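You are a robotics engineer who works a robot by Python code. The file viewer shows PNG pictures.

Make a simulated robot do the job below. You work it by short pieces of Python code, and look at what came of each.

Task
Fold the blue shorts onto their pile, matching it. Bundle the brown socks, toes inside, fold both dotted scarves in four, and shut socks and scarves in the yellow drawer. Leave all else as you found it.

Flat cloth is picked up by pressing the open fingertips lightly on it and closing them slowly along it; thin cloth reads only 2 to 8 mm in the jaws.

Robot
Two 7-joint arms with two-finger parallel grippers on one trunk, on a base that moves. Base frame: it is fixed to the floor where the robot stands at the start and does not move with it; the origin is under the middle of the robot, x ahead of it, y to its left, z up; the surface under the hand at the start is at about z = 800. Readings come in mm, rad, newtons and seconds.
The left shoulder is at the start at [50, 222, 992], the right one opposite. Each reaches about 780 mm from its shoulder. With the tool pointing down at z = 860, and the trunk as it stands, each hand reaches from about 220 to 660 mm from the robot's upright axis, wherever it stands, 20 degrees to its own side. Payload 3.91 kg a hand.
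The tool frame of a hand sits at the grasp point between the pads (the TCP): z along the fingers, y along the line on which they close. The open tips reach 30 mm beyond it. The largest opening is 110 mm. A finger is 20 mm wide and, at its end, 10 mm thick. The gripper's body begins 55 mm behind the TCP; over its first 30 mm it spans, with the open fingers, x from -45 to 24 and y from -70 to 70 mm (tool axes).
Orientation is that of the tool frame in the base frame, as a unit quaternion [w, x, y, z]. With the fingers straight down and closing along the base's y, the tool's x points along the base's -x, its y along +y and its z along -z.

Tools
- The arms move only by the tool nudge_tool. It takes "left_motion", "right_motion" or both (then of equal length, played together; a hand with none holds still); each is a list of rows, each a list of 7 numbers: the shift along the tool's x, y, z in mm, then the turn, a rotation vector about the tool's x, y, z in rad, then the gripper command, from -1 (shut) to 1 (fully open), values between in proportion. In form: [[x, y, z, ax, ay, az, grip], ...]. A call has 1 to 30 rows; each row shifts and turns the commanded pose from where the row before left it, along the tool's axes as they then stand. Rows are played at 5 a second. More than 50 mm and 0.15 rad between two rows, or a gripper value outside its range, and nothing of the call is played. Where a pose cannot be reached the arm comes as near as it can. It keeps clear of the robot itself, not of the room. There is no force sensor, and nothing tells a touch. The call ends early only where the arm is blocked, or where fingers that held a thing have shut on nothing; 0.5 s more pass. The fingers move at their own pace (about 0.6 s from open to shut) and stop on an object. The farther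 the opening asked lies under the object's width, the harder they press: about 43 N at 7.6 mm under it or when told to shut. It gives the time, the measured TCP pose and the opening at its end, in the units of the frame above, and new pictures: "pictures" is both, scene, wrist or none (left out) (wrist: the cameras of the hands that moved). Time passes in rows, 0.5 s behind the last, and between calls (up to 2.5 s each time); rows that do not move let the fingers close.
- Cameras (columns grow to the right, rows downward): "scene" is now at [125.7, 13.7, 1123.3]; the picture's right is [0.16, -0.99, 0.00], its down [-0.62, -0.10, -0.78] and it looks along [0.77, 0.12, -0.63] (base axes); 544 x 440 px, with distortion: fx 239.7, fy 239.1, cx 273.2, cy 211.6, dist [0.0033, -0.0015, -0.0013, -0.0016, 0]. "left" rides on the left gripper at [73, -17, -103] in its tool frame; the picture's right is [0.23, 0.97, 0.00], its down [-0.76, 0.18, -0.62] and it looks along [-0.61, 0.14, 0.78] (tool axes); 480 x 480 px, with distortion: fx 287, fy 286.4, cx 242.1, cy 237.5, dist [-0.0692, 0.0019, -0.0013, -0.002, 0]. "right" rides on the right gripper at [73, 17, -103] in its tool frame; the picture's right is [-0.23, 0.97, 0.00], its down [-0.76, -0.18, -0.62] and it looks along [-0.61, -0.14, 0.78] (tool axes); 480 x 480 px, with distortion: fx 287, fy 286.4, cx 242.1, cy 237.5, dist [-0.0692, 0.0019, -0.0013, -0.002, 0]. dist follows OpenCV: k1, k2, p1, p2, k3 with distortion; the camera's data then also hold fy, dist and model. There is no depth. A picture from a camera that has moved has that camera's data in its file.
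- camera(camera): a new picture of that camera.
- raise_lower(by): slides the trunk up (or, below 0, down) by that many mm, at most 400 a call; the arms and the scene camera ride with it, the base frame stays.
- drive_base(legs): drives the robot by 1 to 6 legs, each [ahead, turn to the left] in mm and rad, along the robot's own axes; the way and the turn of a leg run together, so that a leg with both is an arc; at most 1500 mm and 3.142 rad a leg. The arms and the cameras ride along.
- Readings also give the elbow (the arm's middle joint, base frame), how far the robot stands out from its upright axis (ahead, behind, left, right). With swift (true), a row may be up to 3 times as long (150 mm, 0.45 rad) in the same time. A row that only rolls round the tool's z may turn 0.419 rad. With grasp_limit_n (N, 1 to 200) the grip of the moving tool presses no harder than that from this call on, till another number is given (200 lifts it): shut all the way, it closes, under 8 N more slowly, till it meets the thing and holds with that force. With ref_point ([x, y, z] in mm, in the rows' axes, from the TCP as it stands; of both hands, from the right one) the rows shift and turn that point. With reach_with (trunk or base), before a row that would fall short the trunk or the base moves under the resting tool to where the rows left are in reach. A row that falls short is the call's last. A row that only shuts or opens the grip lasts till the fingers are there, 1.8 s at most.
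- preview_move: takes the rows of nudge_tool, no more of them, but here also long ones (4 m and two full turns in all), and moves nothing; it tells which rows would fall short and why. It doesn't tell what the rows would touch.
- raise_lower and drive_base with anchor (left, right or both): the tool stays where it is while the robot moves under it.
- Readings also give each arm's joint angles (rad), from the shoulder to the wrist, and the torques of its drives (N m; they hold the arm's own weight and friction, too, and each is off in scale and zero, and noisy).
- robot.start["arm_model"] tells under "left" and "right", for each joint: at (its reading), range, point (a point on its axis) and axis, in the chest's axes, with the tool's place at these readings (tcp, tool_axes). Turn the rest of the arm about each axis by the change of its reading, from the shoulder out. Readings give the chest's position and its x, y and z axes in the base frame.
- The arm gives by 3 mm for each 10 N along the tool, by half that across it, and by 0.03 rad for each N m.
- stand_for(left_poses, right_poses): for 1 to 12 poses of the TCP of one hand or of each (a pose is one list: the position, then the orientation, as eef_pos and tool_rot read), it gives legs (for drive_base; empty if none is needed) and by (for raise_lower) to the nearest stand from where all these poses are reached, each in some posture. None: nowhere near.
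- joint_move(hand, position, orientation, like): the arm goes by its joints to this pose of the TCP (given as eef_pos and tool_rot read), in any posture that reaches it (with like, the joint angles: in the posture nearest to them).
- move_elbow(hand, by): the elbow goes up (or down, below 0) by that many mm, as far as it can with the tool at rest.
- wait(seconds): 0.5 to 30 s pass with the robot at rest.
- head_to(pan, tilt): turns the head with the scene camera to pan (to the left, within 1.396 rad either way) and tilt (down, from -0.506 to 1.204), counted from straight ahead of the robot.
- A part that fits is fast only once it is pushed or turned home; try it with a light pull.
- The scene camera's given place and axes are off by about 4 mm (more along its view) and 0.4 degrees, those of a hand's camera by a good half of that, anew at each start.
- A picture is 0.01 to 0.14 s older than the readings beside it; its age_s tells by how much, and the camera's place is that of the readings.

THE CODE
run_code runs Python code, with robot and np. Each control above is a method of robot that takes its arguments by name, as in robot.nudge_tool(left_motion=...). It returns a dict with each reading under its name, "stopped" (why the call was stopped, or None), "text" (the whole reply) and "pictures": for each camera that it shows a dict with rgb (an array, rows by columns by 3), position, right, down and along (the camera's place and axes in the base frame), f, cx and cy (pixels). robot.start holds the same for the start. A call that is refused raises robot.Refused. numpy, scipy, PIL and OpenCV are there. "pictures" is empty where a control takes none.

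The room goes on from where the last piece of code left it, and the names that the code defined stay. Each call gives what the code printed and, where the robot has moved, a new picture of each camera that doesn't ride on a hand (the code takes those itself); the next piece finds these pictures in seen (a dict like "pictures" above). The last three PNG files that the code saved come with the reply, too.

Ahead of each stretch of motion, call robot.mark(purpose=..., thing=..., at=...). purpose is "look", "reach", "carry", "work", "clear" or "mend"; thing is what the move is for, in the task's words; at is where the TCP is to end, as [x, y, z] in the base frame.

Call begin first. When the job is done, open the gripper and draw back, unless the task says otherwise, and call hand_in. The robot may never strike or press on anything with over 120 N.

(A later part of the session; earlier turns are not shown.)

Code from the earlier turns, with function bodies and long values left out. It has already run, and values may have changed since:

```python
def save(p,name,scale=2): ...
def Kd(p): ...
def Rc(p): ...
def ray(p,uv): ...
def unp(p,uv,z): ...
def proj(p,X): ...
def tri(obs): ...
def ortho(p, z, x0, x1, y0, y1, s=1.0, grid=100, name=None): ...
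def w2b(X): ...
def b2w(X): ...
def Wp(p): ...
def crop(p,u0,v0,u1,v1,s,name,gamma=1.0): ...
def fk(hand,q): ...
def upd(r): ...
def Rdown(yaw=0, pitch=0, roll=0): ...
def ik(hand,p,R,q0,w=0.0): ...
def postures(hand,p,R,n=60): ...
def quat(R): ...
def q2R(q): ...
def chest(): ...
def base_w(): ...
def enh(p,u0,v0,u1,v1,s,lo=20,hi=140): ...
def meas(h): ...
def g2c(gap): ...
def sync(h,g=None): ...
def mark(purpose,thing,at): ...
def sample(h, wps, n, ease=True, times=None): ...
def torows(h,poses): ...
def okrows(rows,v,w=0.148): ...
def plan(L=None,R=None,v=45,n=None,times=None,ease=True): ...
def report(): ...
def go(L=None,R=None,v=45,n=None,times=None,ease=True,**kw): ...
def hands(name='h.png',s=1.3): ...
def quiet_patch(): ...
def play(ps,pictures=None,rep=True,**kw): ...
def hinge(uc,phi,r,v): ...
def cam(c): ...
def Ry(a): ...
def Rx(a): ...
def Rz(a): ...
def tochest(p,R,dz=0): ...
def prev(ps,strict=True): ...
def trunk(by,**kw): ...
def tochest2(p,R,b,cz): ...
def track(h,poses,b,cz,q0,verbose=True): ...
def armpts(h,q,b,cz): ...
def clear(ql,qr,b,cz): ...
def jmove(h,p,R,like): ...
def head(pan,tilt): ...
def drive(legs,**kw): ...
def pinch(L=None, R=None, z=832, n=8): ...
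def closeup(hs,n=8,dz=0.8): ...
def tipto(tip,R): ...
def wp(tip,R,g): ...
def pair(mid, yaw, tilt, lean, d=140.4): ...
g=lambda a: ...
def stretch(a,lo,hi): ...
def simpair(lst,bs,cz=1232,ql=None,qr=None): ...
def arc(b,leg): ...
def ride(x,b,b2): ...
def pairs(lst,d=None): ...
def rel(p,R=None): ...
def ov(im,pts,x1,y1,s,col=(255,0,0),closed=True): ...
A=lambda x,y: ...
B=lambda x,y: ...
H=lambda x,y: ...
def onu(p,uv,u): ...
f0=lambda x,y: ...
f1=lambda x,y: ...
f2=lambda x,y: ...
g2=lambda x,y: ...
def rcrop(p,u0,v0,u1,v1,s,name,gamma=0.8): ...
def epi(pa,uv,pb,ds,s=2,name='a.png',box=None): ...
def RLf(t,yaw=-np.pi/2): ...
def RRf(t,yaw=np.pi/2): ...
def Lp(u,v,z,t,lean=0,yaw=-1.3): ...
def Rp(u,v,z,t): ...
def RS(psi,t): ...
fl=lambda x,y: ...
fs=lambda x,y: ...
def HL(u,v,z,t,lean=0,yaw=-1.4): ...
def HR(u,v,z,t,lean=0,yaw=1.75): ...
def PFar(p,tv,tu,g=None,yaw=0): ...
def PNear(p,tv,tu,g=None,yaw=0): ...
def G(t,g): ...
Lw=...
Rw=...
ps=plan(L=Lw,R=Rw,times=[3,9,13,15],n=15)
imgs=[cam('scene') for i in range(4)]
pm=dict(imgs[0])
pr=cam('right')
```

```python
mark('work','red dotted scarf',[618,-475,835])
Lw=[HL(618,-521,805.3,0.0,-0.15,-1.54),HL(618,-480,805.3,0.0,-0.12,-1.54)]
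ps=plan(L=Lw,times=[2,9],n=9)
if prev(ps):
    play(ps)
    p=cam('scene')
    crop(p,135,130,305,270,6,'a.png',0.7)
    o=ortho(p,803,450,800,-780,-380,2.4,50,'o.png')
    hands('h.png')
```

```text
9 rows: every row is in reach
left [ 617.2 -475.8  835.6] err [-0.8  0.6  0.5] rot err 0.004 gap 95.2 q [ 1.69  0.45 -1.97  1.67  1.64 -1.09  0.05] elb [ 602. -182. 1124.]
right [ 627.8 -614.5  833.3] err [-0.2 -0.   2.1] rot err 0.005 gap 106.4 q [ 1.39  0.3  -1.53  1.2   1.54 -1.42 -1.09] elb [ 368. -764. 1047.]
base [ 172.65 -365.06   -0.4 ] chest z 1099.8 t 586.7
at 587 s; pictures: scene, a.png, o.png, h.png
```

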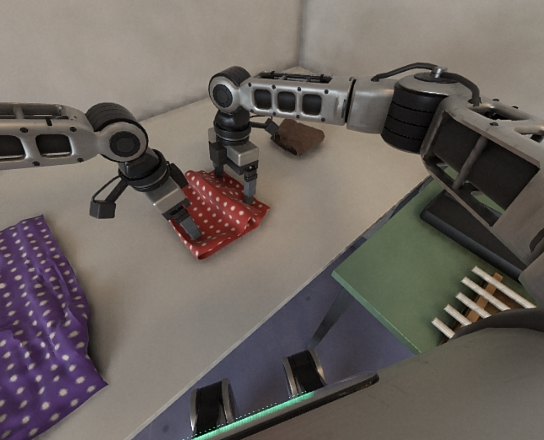

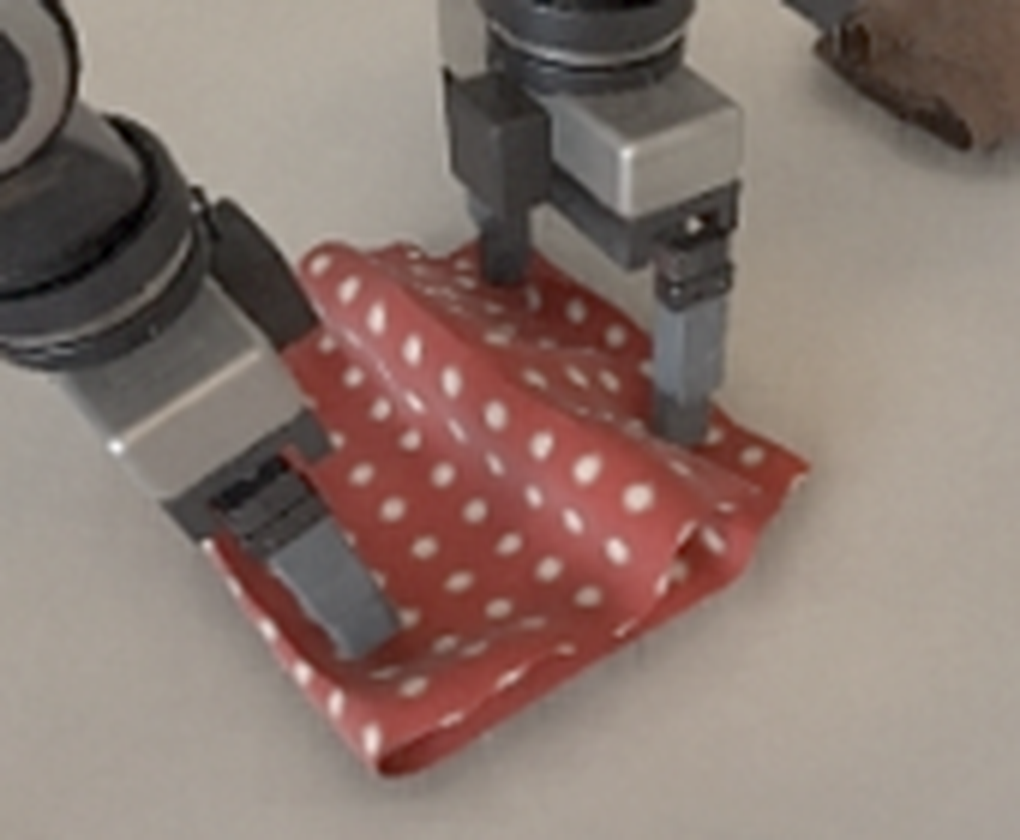

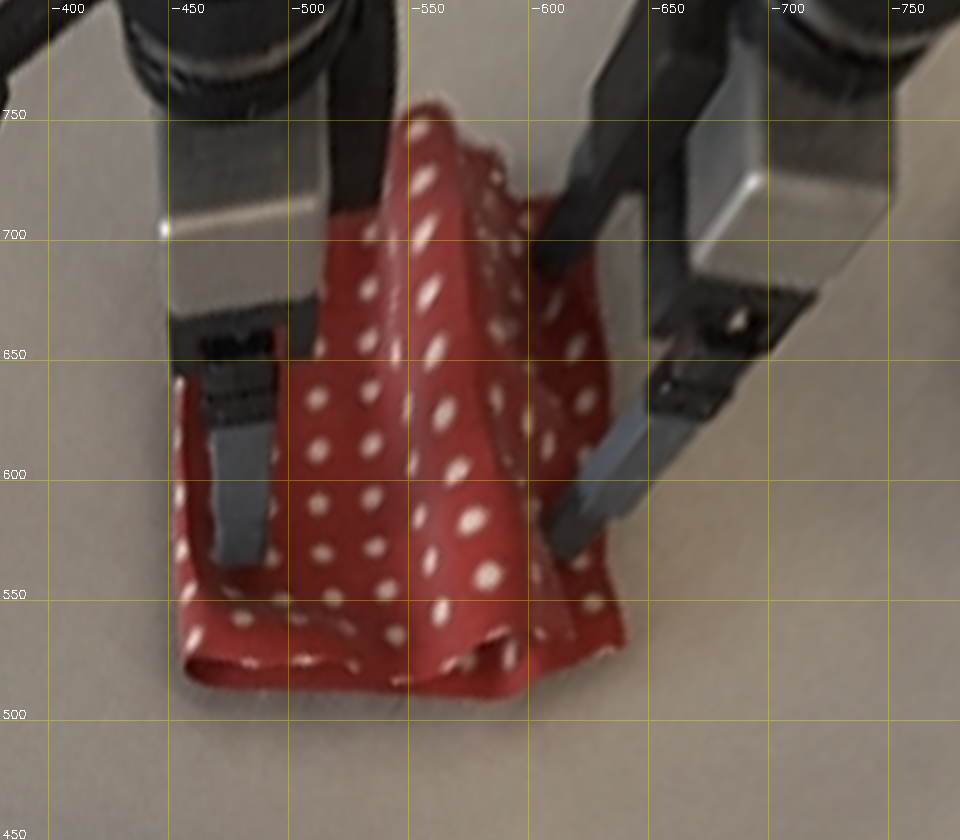

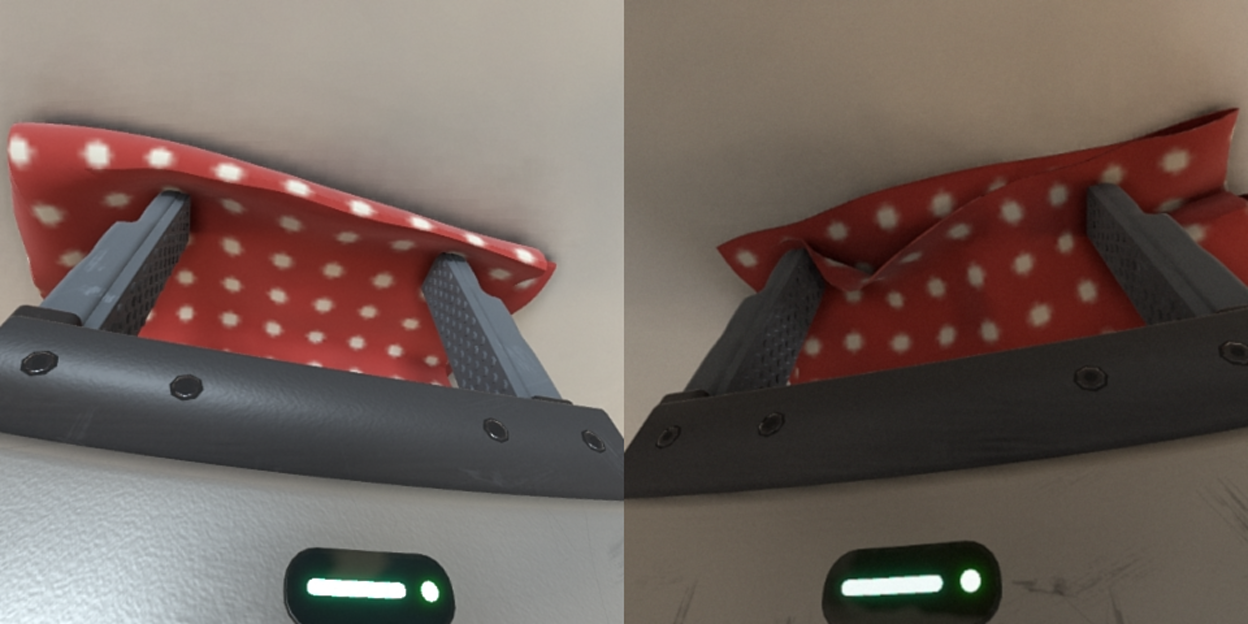

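```python
ps=plan(L=[HL(618,-447,805.3,0.0,-0.12,-1.54)],n=7)
if prev(ps):
    play(ps)
    p=cam('scene')
    crop(p,135,130,305,270,6,'a.png',0.7)
    o=ortho(p,803,450,800,-780,-380,2.4,50,'o.png')
    hands('h.png')
```

```text
7 rows: every row is in reach
left [ 617.2 -442.8  835.4] err [-0.8  0.6  0.3] rot err 0.004 gap 95.2 q [ 1.7   0.56 -1.99  1.77  1.61 -1.08  0.05] elb [ 601. -149. 1125.]
right [ 627.8 -614.5  833.3] err [-0.2 -0.   2.1] rot err 0.005 gap 106.4 q [ 1.39  0.3  -1.53  1.2   1.54 -1.42 -1.09] elb [ 368. -764. 1047.]
base [ 172.65 -365.06   -0.4 ] chest z 1099.8 t 588.4
at 588 s; pictures: scene, a.png, o.png, h.png
```

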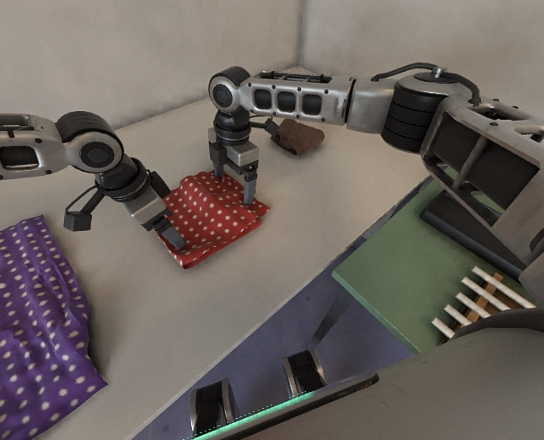

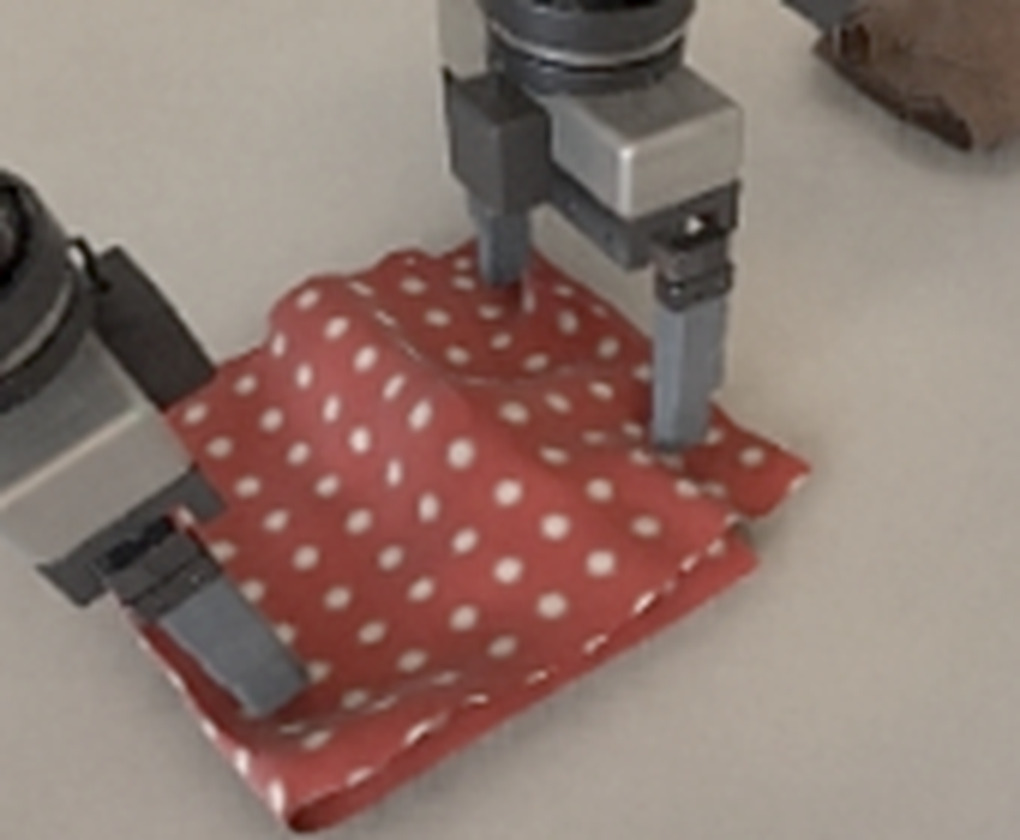

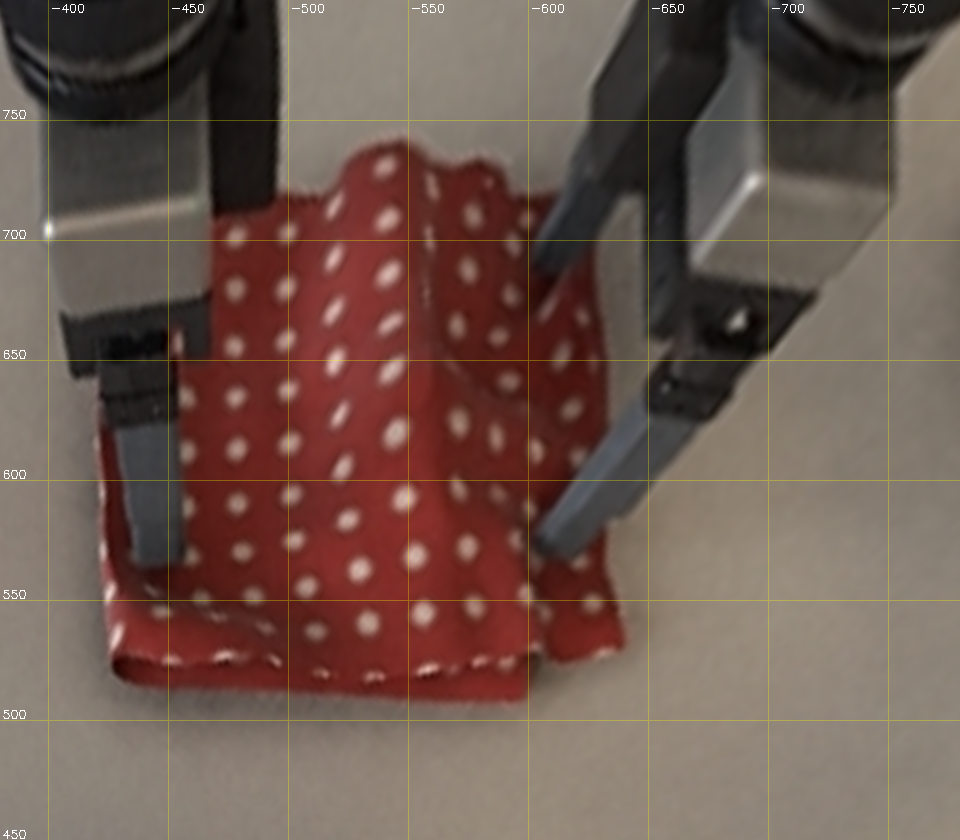

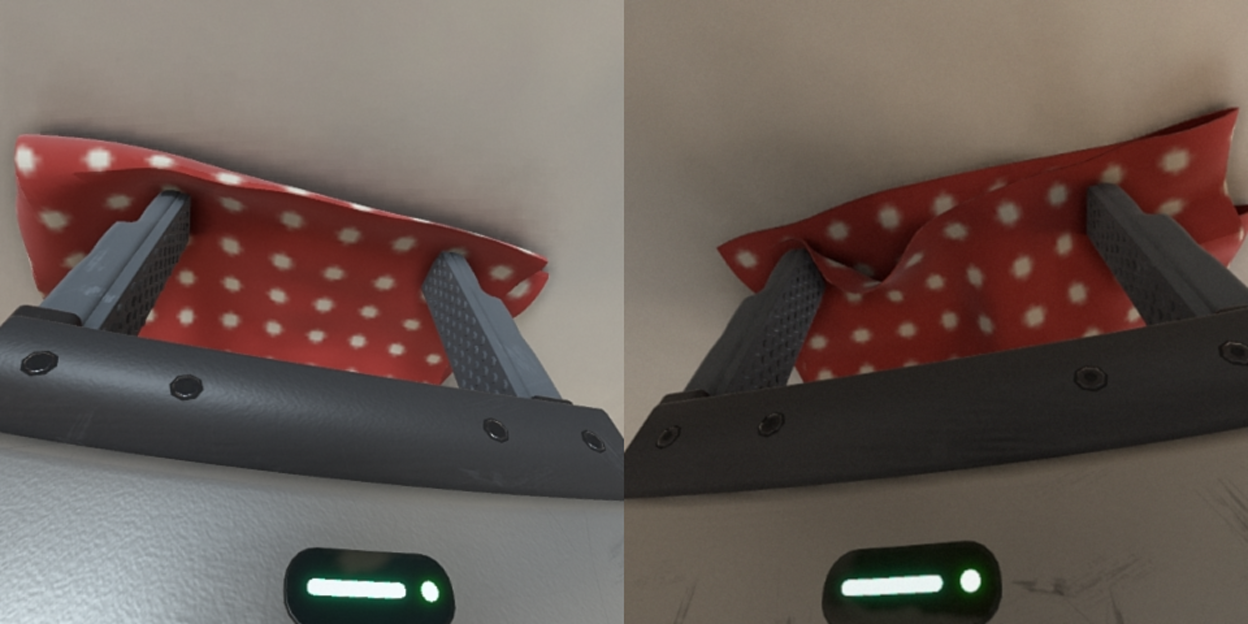

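```python
mark('work','red dotted scarf',[618,-455,836])
Lw=[HL(618,-450,822,0.0,-0.12,-1.54),HL(618,-488,820,0.0,-0.12,-1.54),HL(618,-490,805.8,0.0,-0.12,-1.54),HL(618,-462,805.8,0.0,-0.12,-1.54)]
Rw=[HR(628,-610,801.5,0.0,0.15,1.58),HR(628,-610,801.5,0.0,0.15,1.58),HR(628,-616,835,0.0,0.15,1.58),HR(628,-616,836,0.0,0.15,1.58)]
ps=plan(L=Lw,R=Rw,times=[2,5,8,15],n=15)
if prev(ps):
    play(ps)
    p=cam('scene')
    crop(p,135,130,305,270,6,'a.png',0.7)
    o=ortho(p,803,450,800,-760,-360,2.4,50,'o.png')
    hands('h.png')
```

```text
15 rows: every row is in reach
left [ 617.7 -457.7  835.9] err [-0.3  0.7  0.3] rot err 0.006 gap 95.2 q [ 1.71  0.51 -1.99  1.73  1.63 -1.08  0.05] elb [ 602. -165. 1127.]
right [ 627.9 -621.   864. ] err [-0.1 -0.5 -1.7] rot err 0.005 gap 106.4 q [ 1.45  0.33 -1.53  1.23  1.59 -1.47 -1.09] elb [ 367. -771. 1064.]
base [ 172.63 -364.96   -0.4 ] chest z 1099.1 t 591.7
at 592 s; pictures: scene, a.png, o.png, h.png
```

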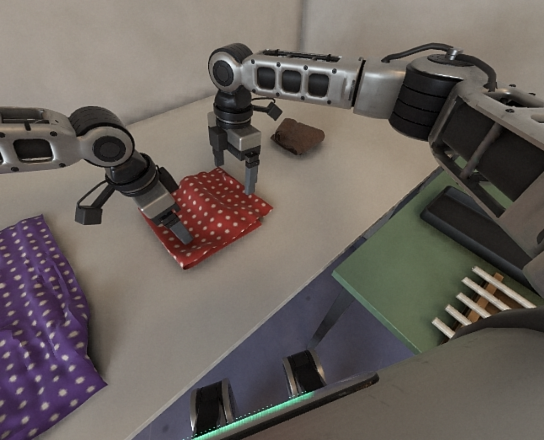

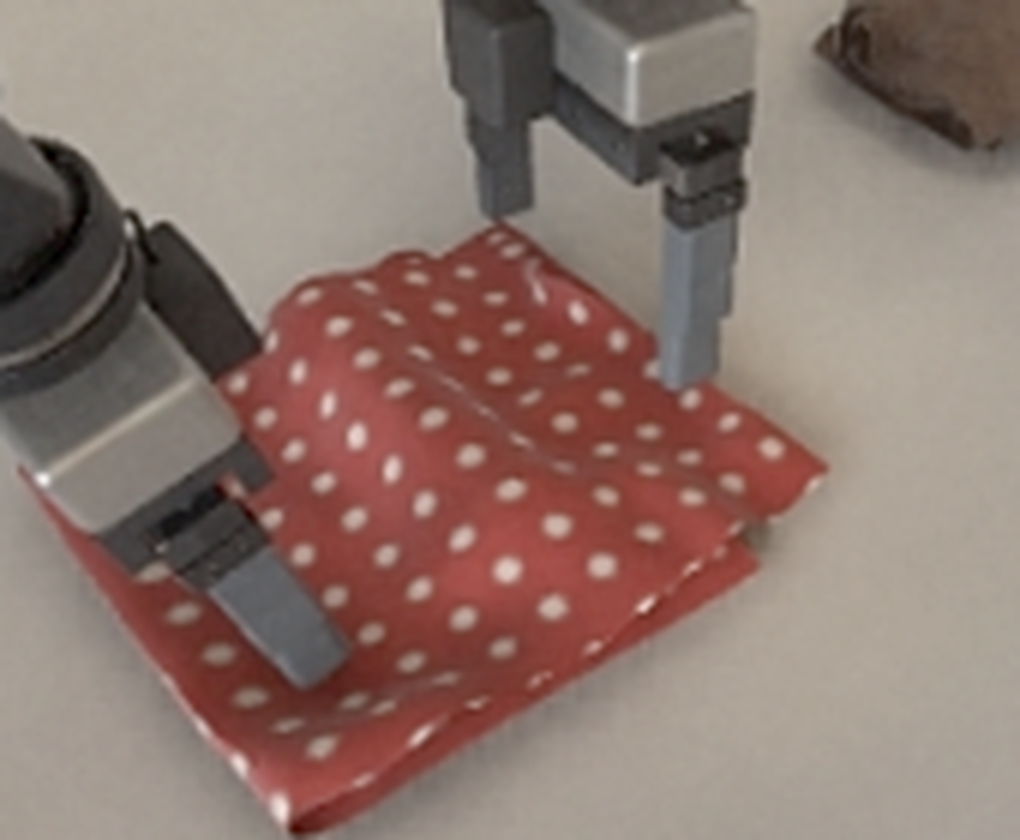

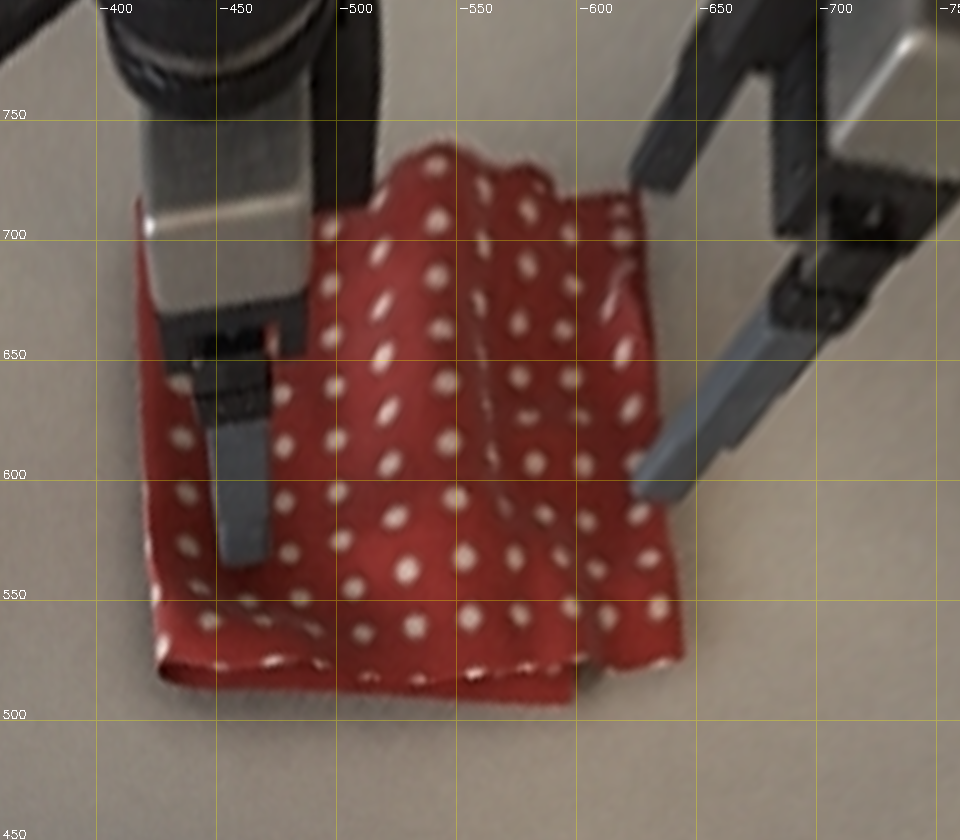

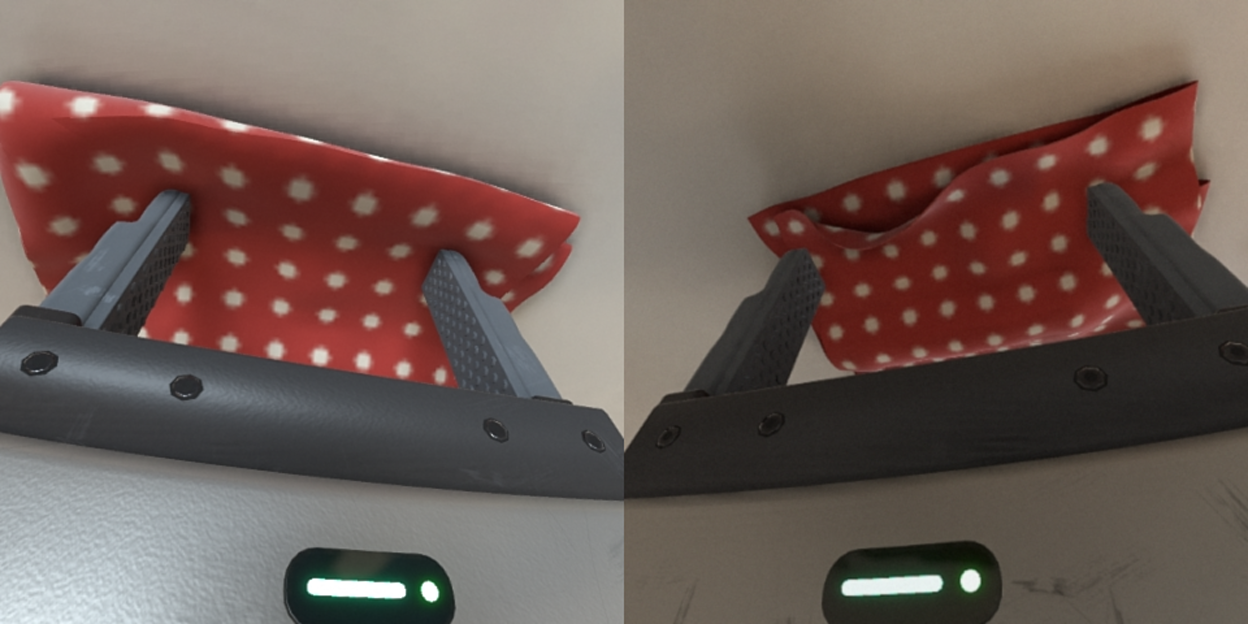

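```python
def HRe(u,ve,ze,lean,yaw,g=None):
    # pose by the trailing (right) edge of the fingertip
    t=HR(u,ve+10*np.cos(lean),ze+10*np.sin(lean),0.0,lean,yaw); return (t[0],t[1],g)
mark('work','red dotted scarf',[615,-582,833])
Lw=[HL(618,-470,818,0.0,-0.13,-1.54),HL(618,-486,816,0.0,-0.15,-1.54),HL(618,-486,802,0.0,-0.15,-1.54),HL(618,-486,802,0.0,-0.15,-1.54),HL(618,-486,802,0.0,-0.15,-1.54),HL(618,-486,802,0.0,-0.15,-1.54)]
Rw=[HRe(620,-629,826,0.3,1.63,95),HRe(615,-629,814,0.45,1.67,90),HRe(615,-628,802.3,0.45,1.67,90),HRe(615,-587,802.8,0.45,1.63,90),HRe(615,-587,802.3,0.15,1.63,90),HRe(615,-587,799.5,0.12,1.63,90)]
ps=plan(L=Lw,R=Rw,times=[2,5,8,16,20,22],n=22)
if prev(ps):
    play(ps)
    p=cam('scene')
    crop(p,135,130,305,270,6,'a.png',0.7)
    o=ortho(p,803,450,800,-760,-360,2.4,50,'o.png')
    hands('h.png')
```

```text
22 rows: every row is in reach
left [ 617.6 -481.   833.8] err [-0.4  0.5  2.1] rot err 0.007 gap 95.2 q [ 1.68  0.45 -1.97  1.67  1.63 -1.06  0.06] elb [ 603. -181. 1120.]
right [ 614.8 -580.9  833.6] err [-0.2 -0.3  3.1] rot err 0.004 gap 89.6 q [ 1.4   0.28 -1.57  1.31  1.52 -1.41 -1.01] elb [ 373. -758. 1049.]
base [ 172.63 -364.96   -0.4 ] chest z 1098.3 t 596.3
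at 597 s; pictures: scene, a.png, o.png, h.png
```

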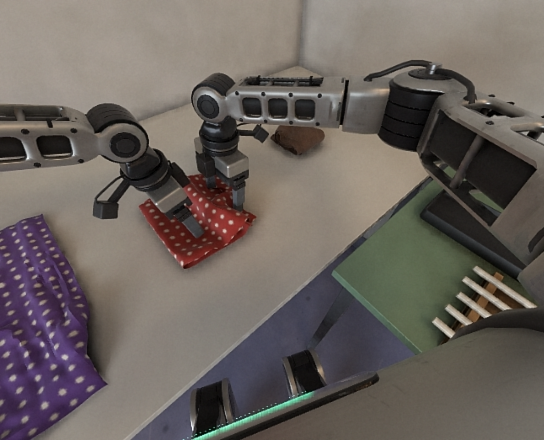

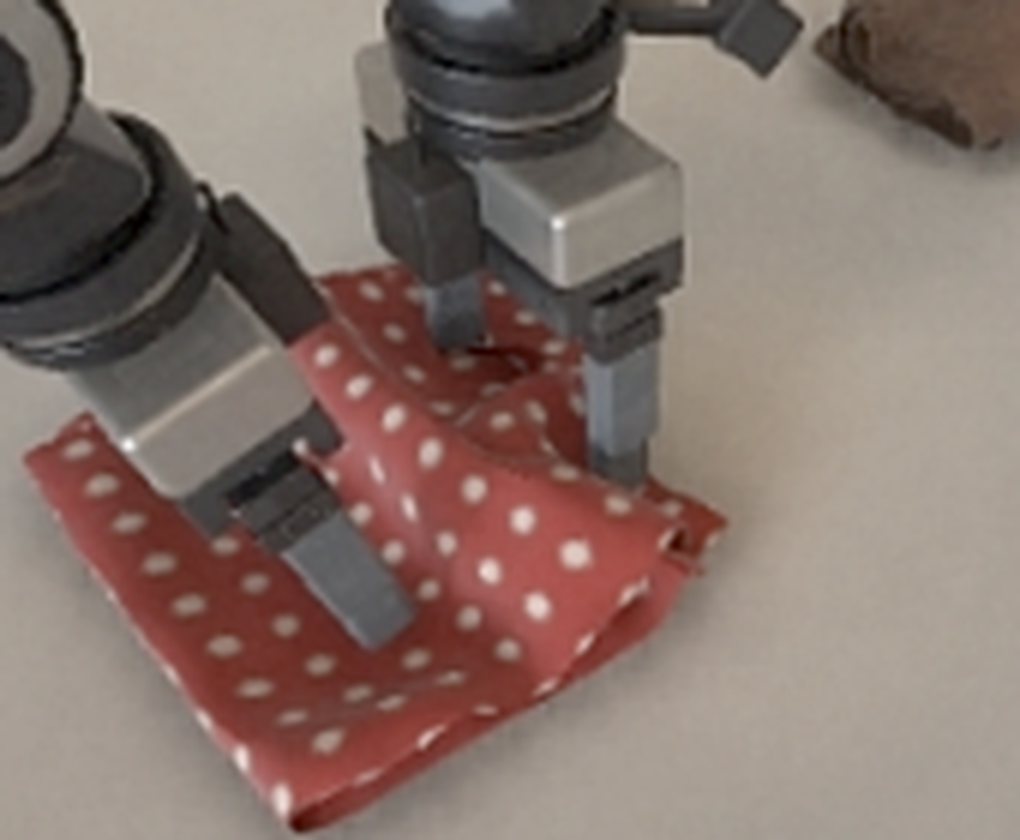

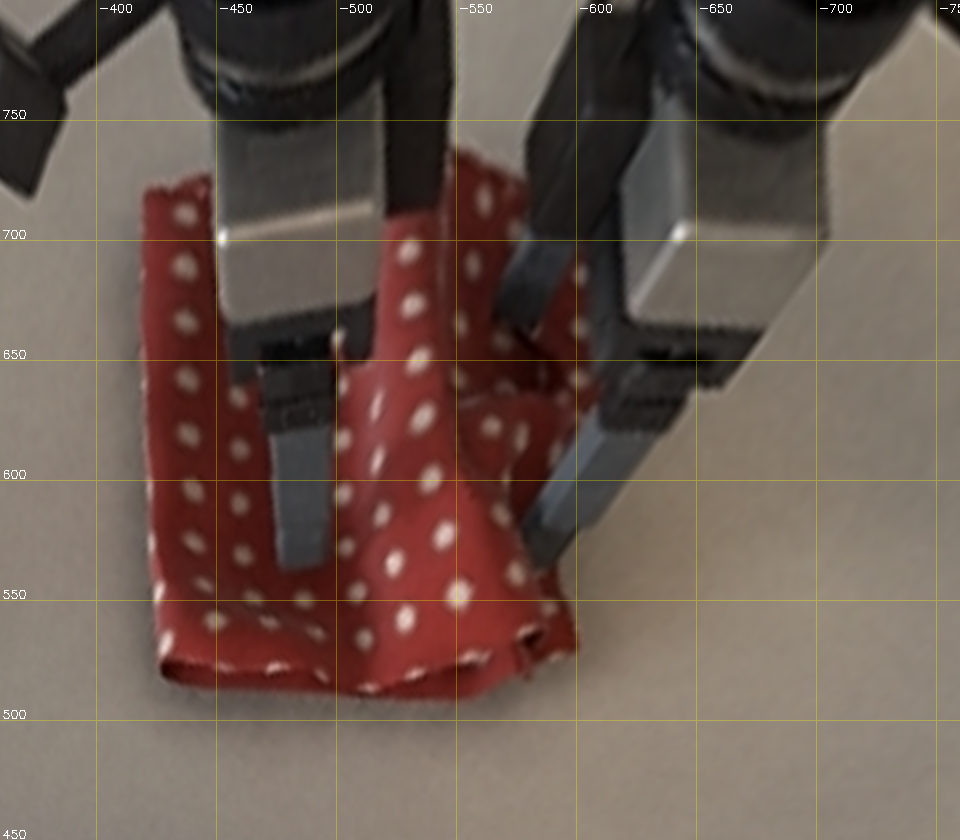

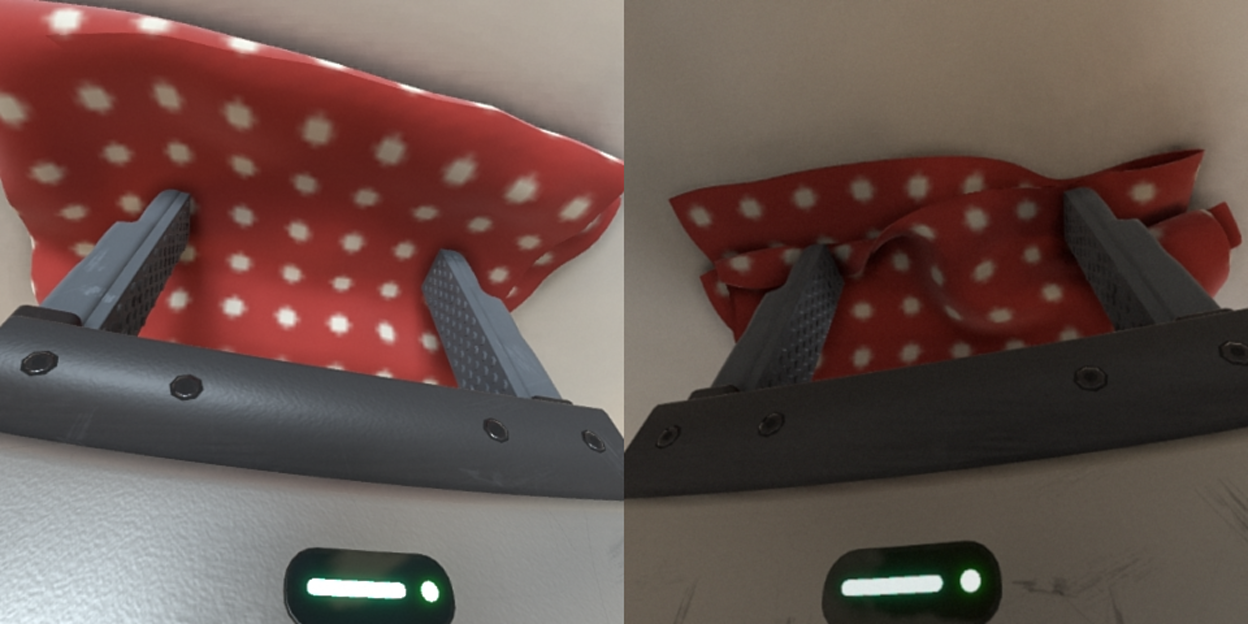

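```python
mark('work','red dotted scarf',[618,-440,835])
Lw=[HL(618,-485,805.0,0.0,-0.15,-1.54),HL(618,-446,805.0,0.0,-0.13,-1.54)]
ps=plan(L=Lw,times=[2,10],n=10)
if prev(ps):
    play(ps)
    p=cam('scene')
    crop(p,125,140,295,280,6,'a.png',0.7)
    o=ortho(p,803,450,800,-740,-340,2.4,50,'o.png')
    hands('h.png')
```

```text
10 rows: every row is in reach
left [ 617.2 -442.   835.1] err [-0.8  0.1  0.4] rot err 0.001 gap 95.2 q [ 1.7   0.56 -2.    1.78  1.61 -1.07  0.04] elb [ 601. -149. 1127.]
right [ 614.8 -580.8  833.6] err [-0.2 -0.2  3.1] rot err 0.003 gap 89.6 q [ 1.4   0.28 -1.57  1.31  1.52 -1.41 -1.01] elb [ 373. -758. 1051.]
base [ 172.65 -365.06   -0.4 ] chest z 1100.5 t 598.8
at 599 s; pictures: scene, a.png, o.png, h.png
```

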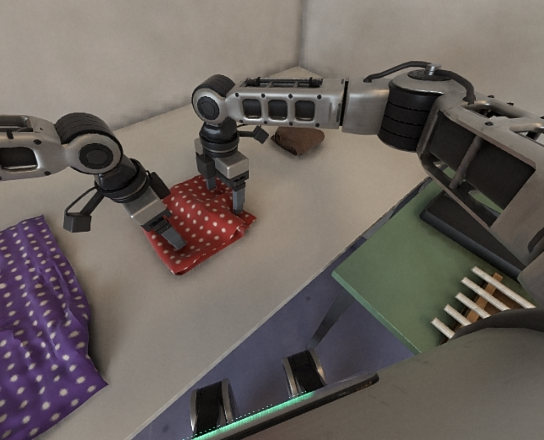

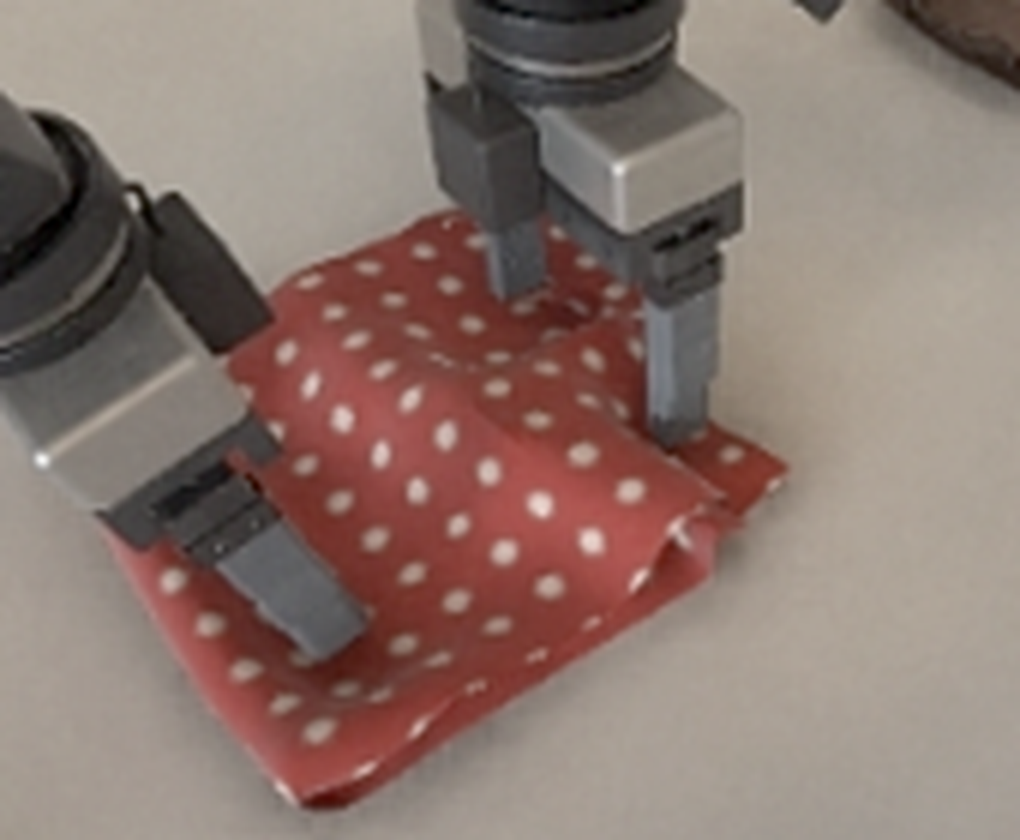

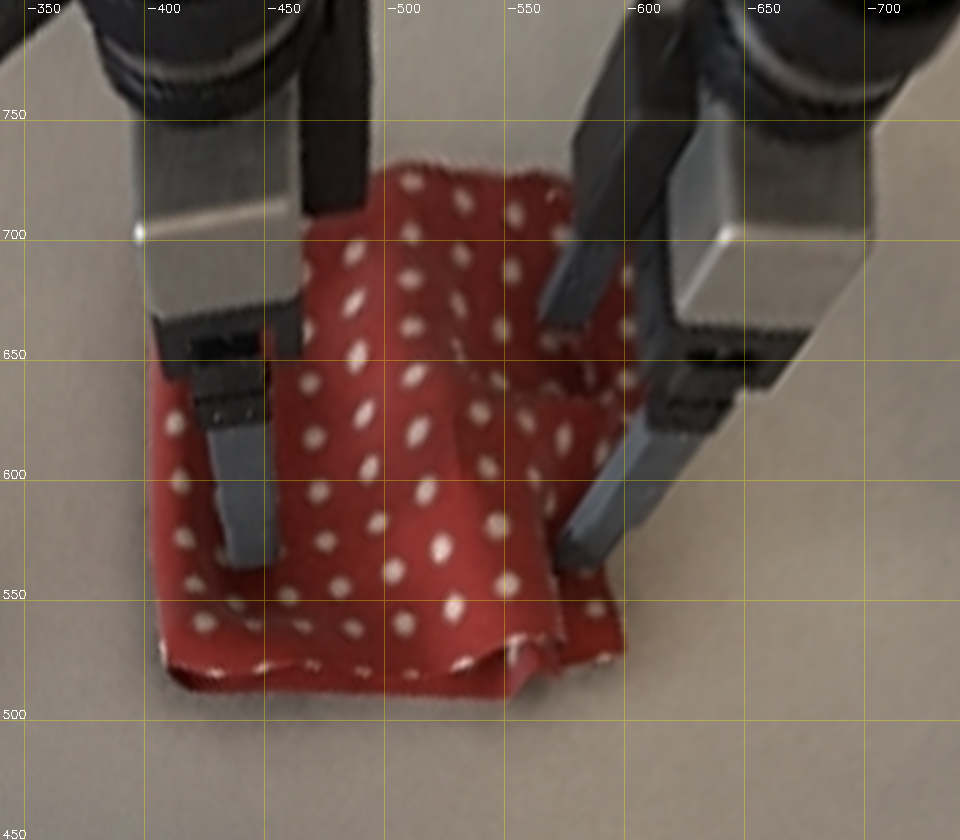

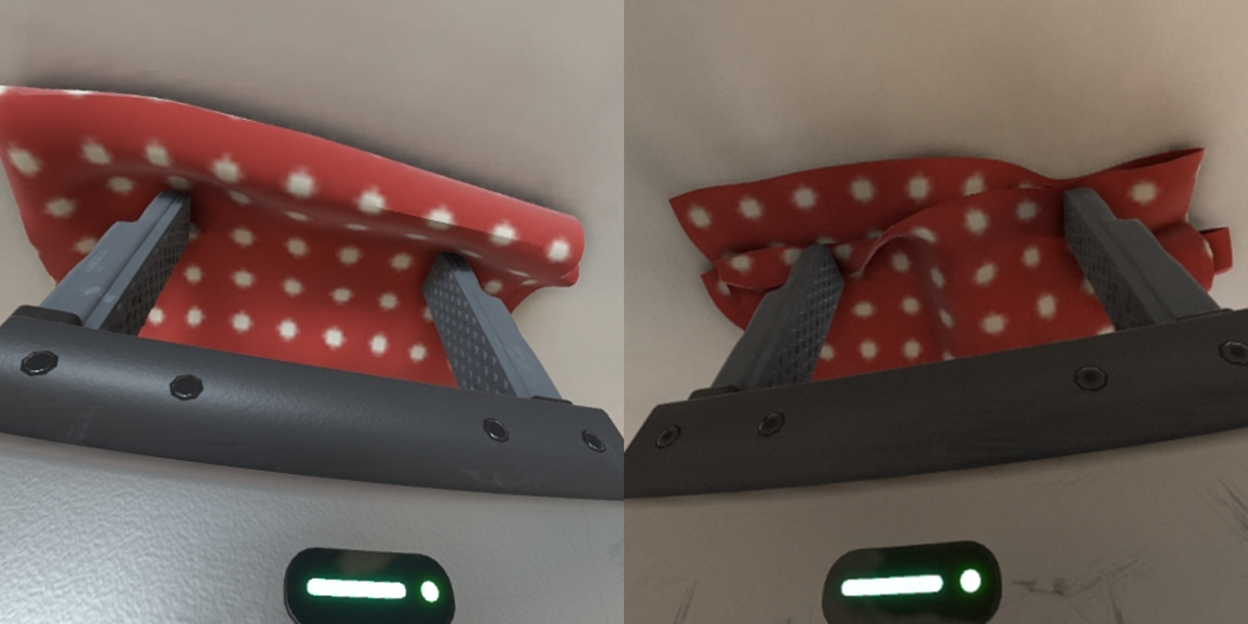

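```python
mark('work','red dotted scarf',[622,-615,835])
Lw=[HL(618,-433,805.0,0.0,-0.14,-1.54),HL(618,-433,801.5,0.0,-0.15,-1.54)]+[HL(618,-433,801.5,0.0,-0.15,-1.54)]*4
Rw=[HRe(615,-587,799.5,0.12,1.63,90),HRe(616,-590,835,0.18,1.62,95),HRe(620,-525,835,0.3,1.6,108),HRe(620,-515,804.6,0.3,1.6,108),HRe(622,-606,803.8,0.3,1.6,108),HRe(622,-640,850,0.25,1.6,108)]
ps=plan(L=Lw,R=Rw,times=[3,6,9,12,22,25],n=25)
if prev(ps):
    play(ps)
    p=cam('scene')
    crop(p,125,140,295,280,6,'a.png',0.7)
    o=ortho(p,803,450,800,-740,-340,2.4,50,'o.png')
    hands('h.png')
```

```text
25 rows: every row is in reach
left [ 617.4 -428.6  833.6] err [-0.6 -0.1  2.4] rot err 0.004 gap 94.8 q [ 1.7   0.62 -2.    1.83  1.59 -1.05  0.04] elb [ 599. -131. 1125.]
right [ 622.1 -637.7  879.8] err [ 0.1  0.1 -1.7] rot err 0.007 gap 107.4 q [ 1.44  0.39 -1.46  1.23  1.67 -1.48 -1.18] elb [ 353. -786. 1064.]
base [ 172.65 -365.06   -0.4 ] chest z 1099.4 t 605.2
at 605 s; pictures: scene, a.png, o.png, h.png
```

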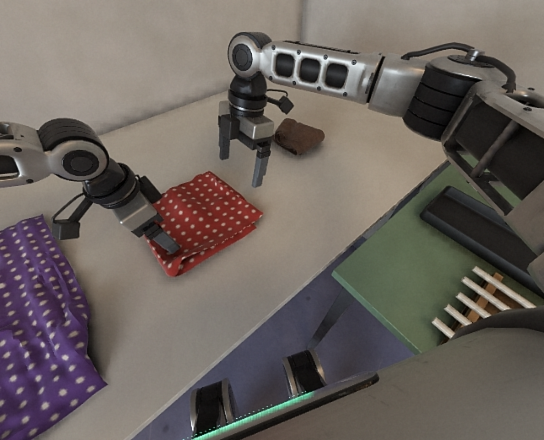

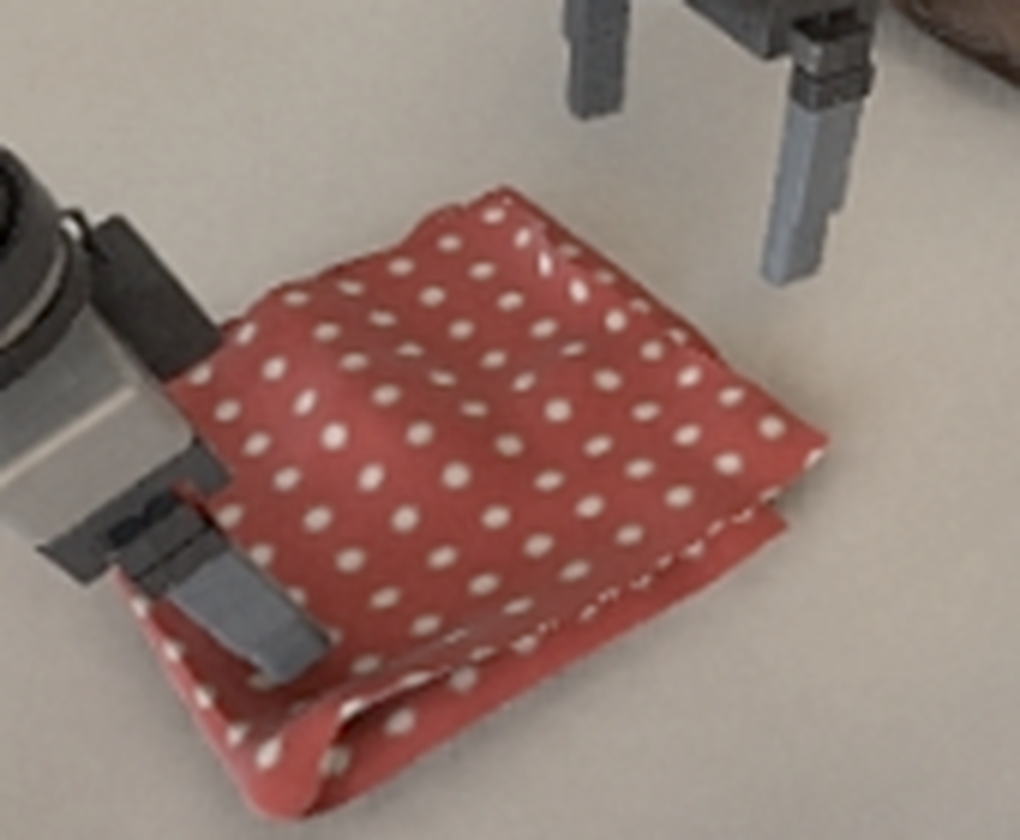

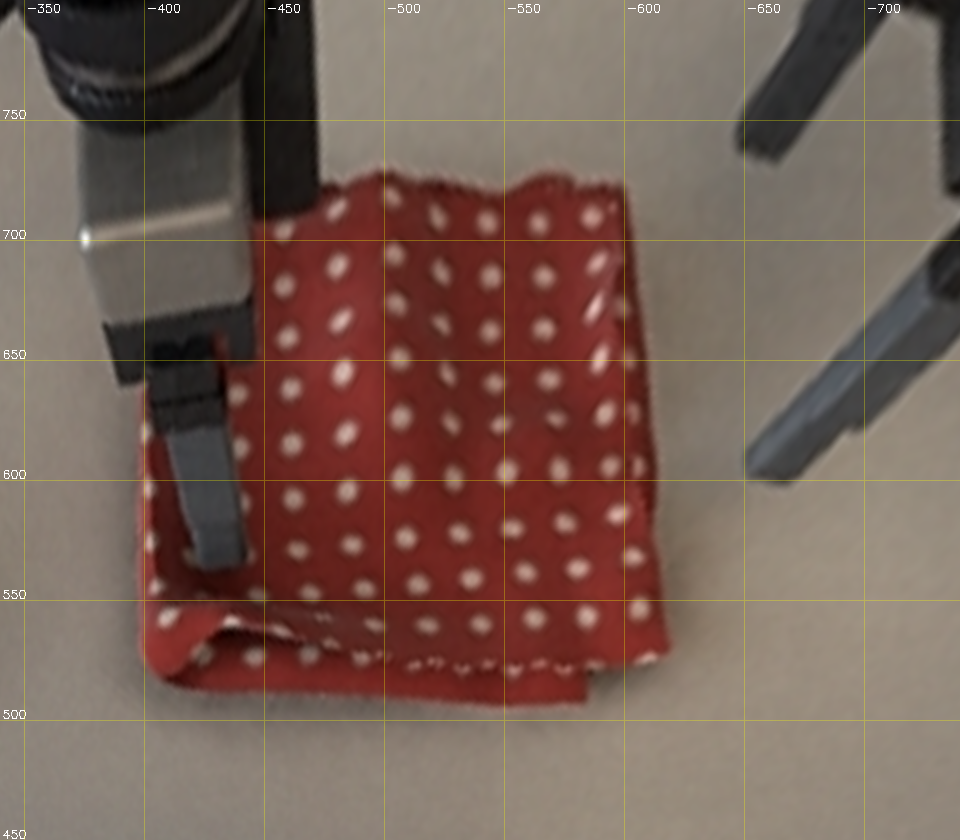

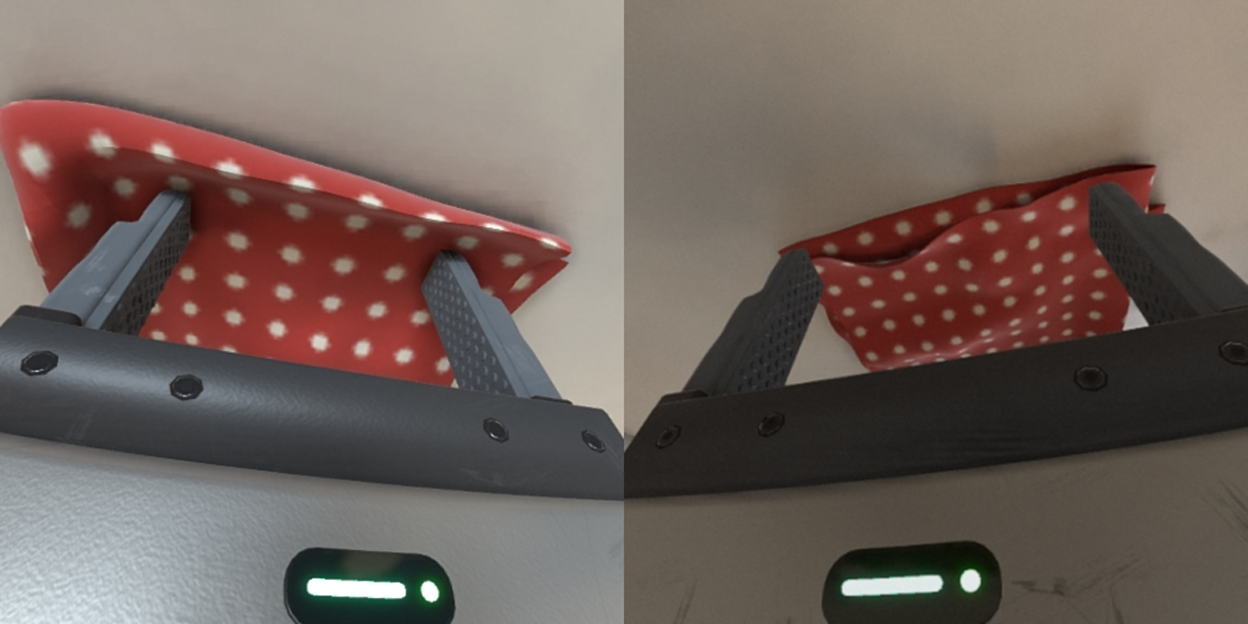

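```python
imgs=[cam('scene') for i in range(4)]
pm=dict(imgs[0]); pm['rgb']=np.mean([i['rgb'].astype(float) for i in imgs],0).astype(np.uint8)
crop(pm,260,105,340,170,12,'a.png',0.5)
pr=cam('right')
print(pr['position'])
o=ortho(pm,815,560,820,-980,-740,3.5,20,'o.png')
# reach checks for later
for b in [(170,-220,-0.1),(165,-220,0.1),(160,-220,0.3)]:
    print(b)
    try:
        r=track('left',[PNear([450,-340,z],0.15,0.1,None,0.0)[:2] for z in (880,810)],np.array(b),1100,np.array([1.65,0.04,-1.87,1.18,1.76,-1.28,1.0]))
    except Exception as e: print(e)
```

```text
[ 608.31 -734.23  961.3 ]
(170, -220, -0.1)
left [ 447. -336.  910.] [ 1.8   0.02 -1.75  1.97  1.56 -1.23  2.07] m 0.42 e 0.0 0.00 elb [ 530.  -46. 1164.] wr [ 428. -307. 1096.]
left [ 447. -336.  840.] [ 1.68 -0.02 -1.9   1.94  1.38 -1.14  2.12] m 0.38 e 0.0 0.00 elb [ 534.  -58. 1125.] wr [ 428. -307. 1026.]
(165, -220, 0.1)
left [ 447. -336.  910.] [ 1.8  -0.16 -1.73  1.82  1.6  -1.21  1.88] m 0.24 e 0.0 0.00 elb [ 482.  -31. 1162.] wr [ 428. -307. 1096.]
left [ 447. -336.  840.] [ 1.68 -0.2  -1.89  1.78  1.45 -1.11  1.93] m 0.20 e 0.0 0.00 elb [ 486.  -42. 1125.] wr [ 428. -307. 1026.]
(160, -220, 0.3)
left [ 447. -336.  910.] [ 1.79 -0.34 -1.71  1.66  1.64 -1.21  1.7 ] m 0.07 e 0.0 0.00 elb [ 433.  -25. 1156.] wr [ 428. -307. 1096.]
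left [ 447. -336.  840.] [ 1.67 -0.38 -1.87  1.63  1.52 -1.1   1.73] m 0.03 e 0.0 0.00 elb [ 437.  -35. 1121.] wr [ 428. -307. 1026.]
at 605 s; pictures: a.png, o.png
```

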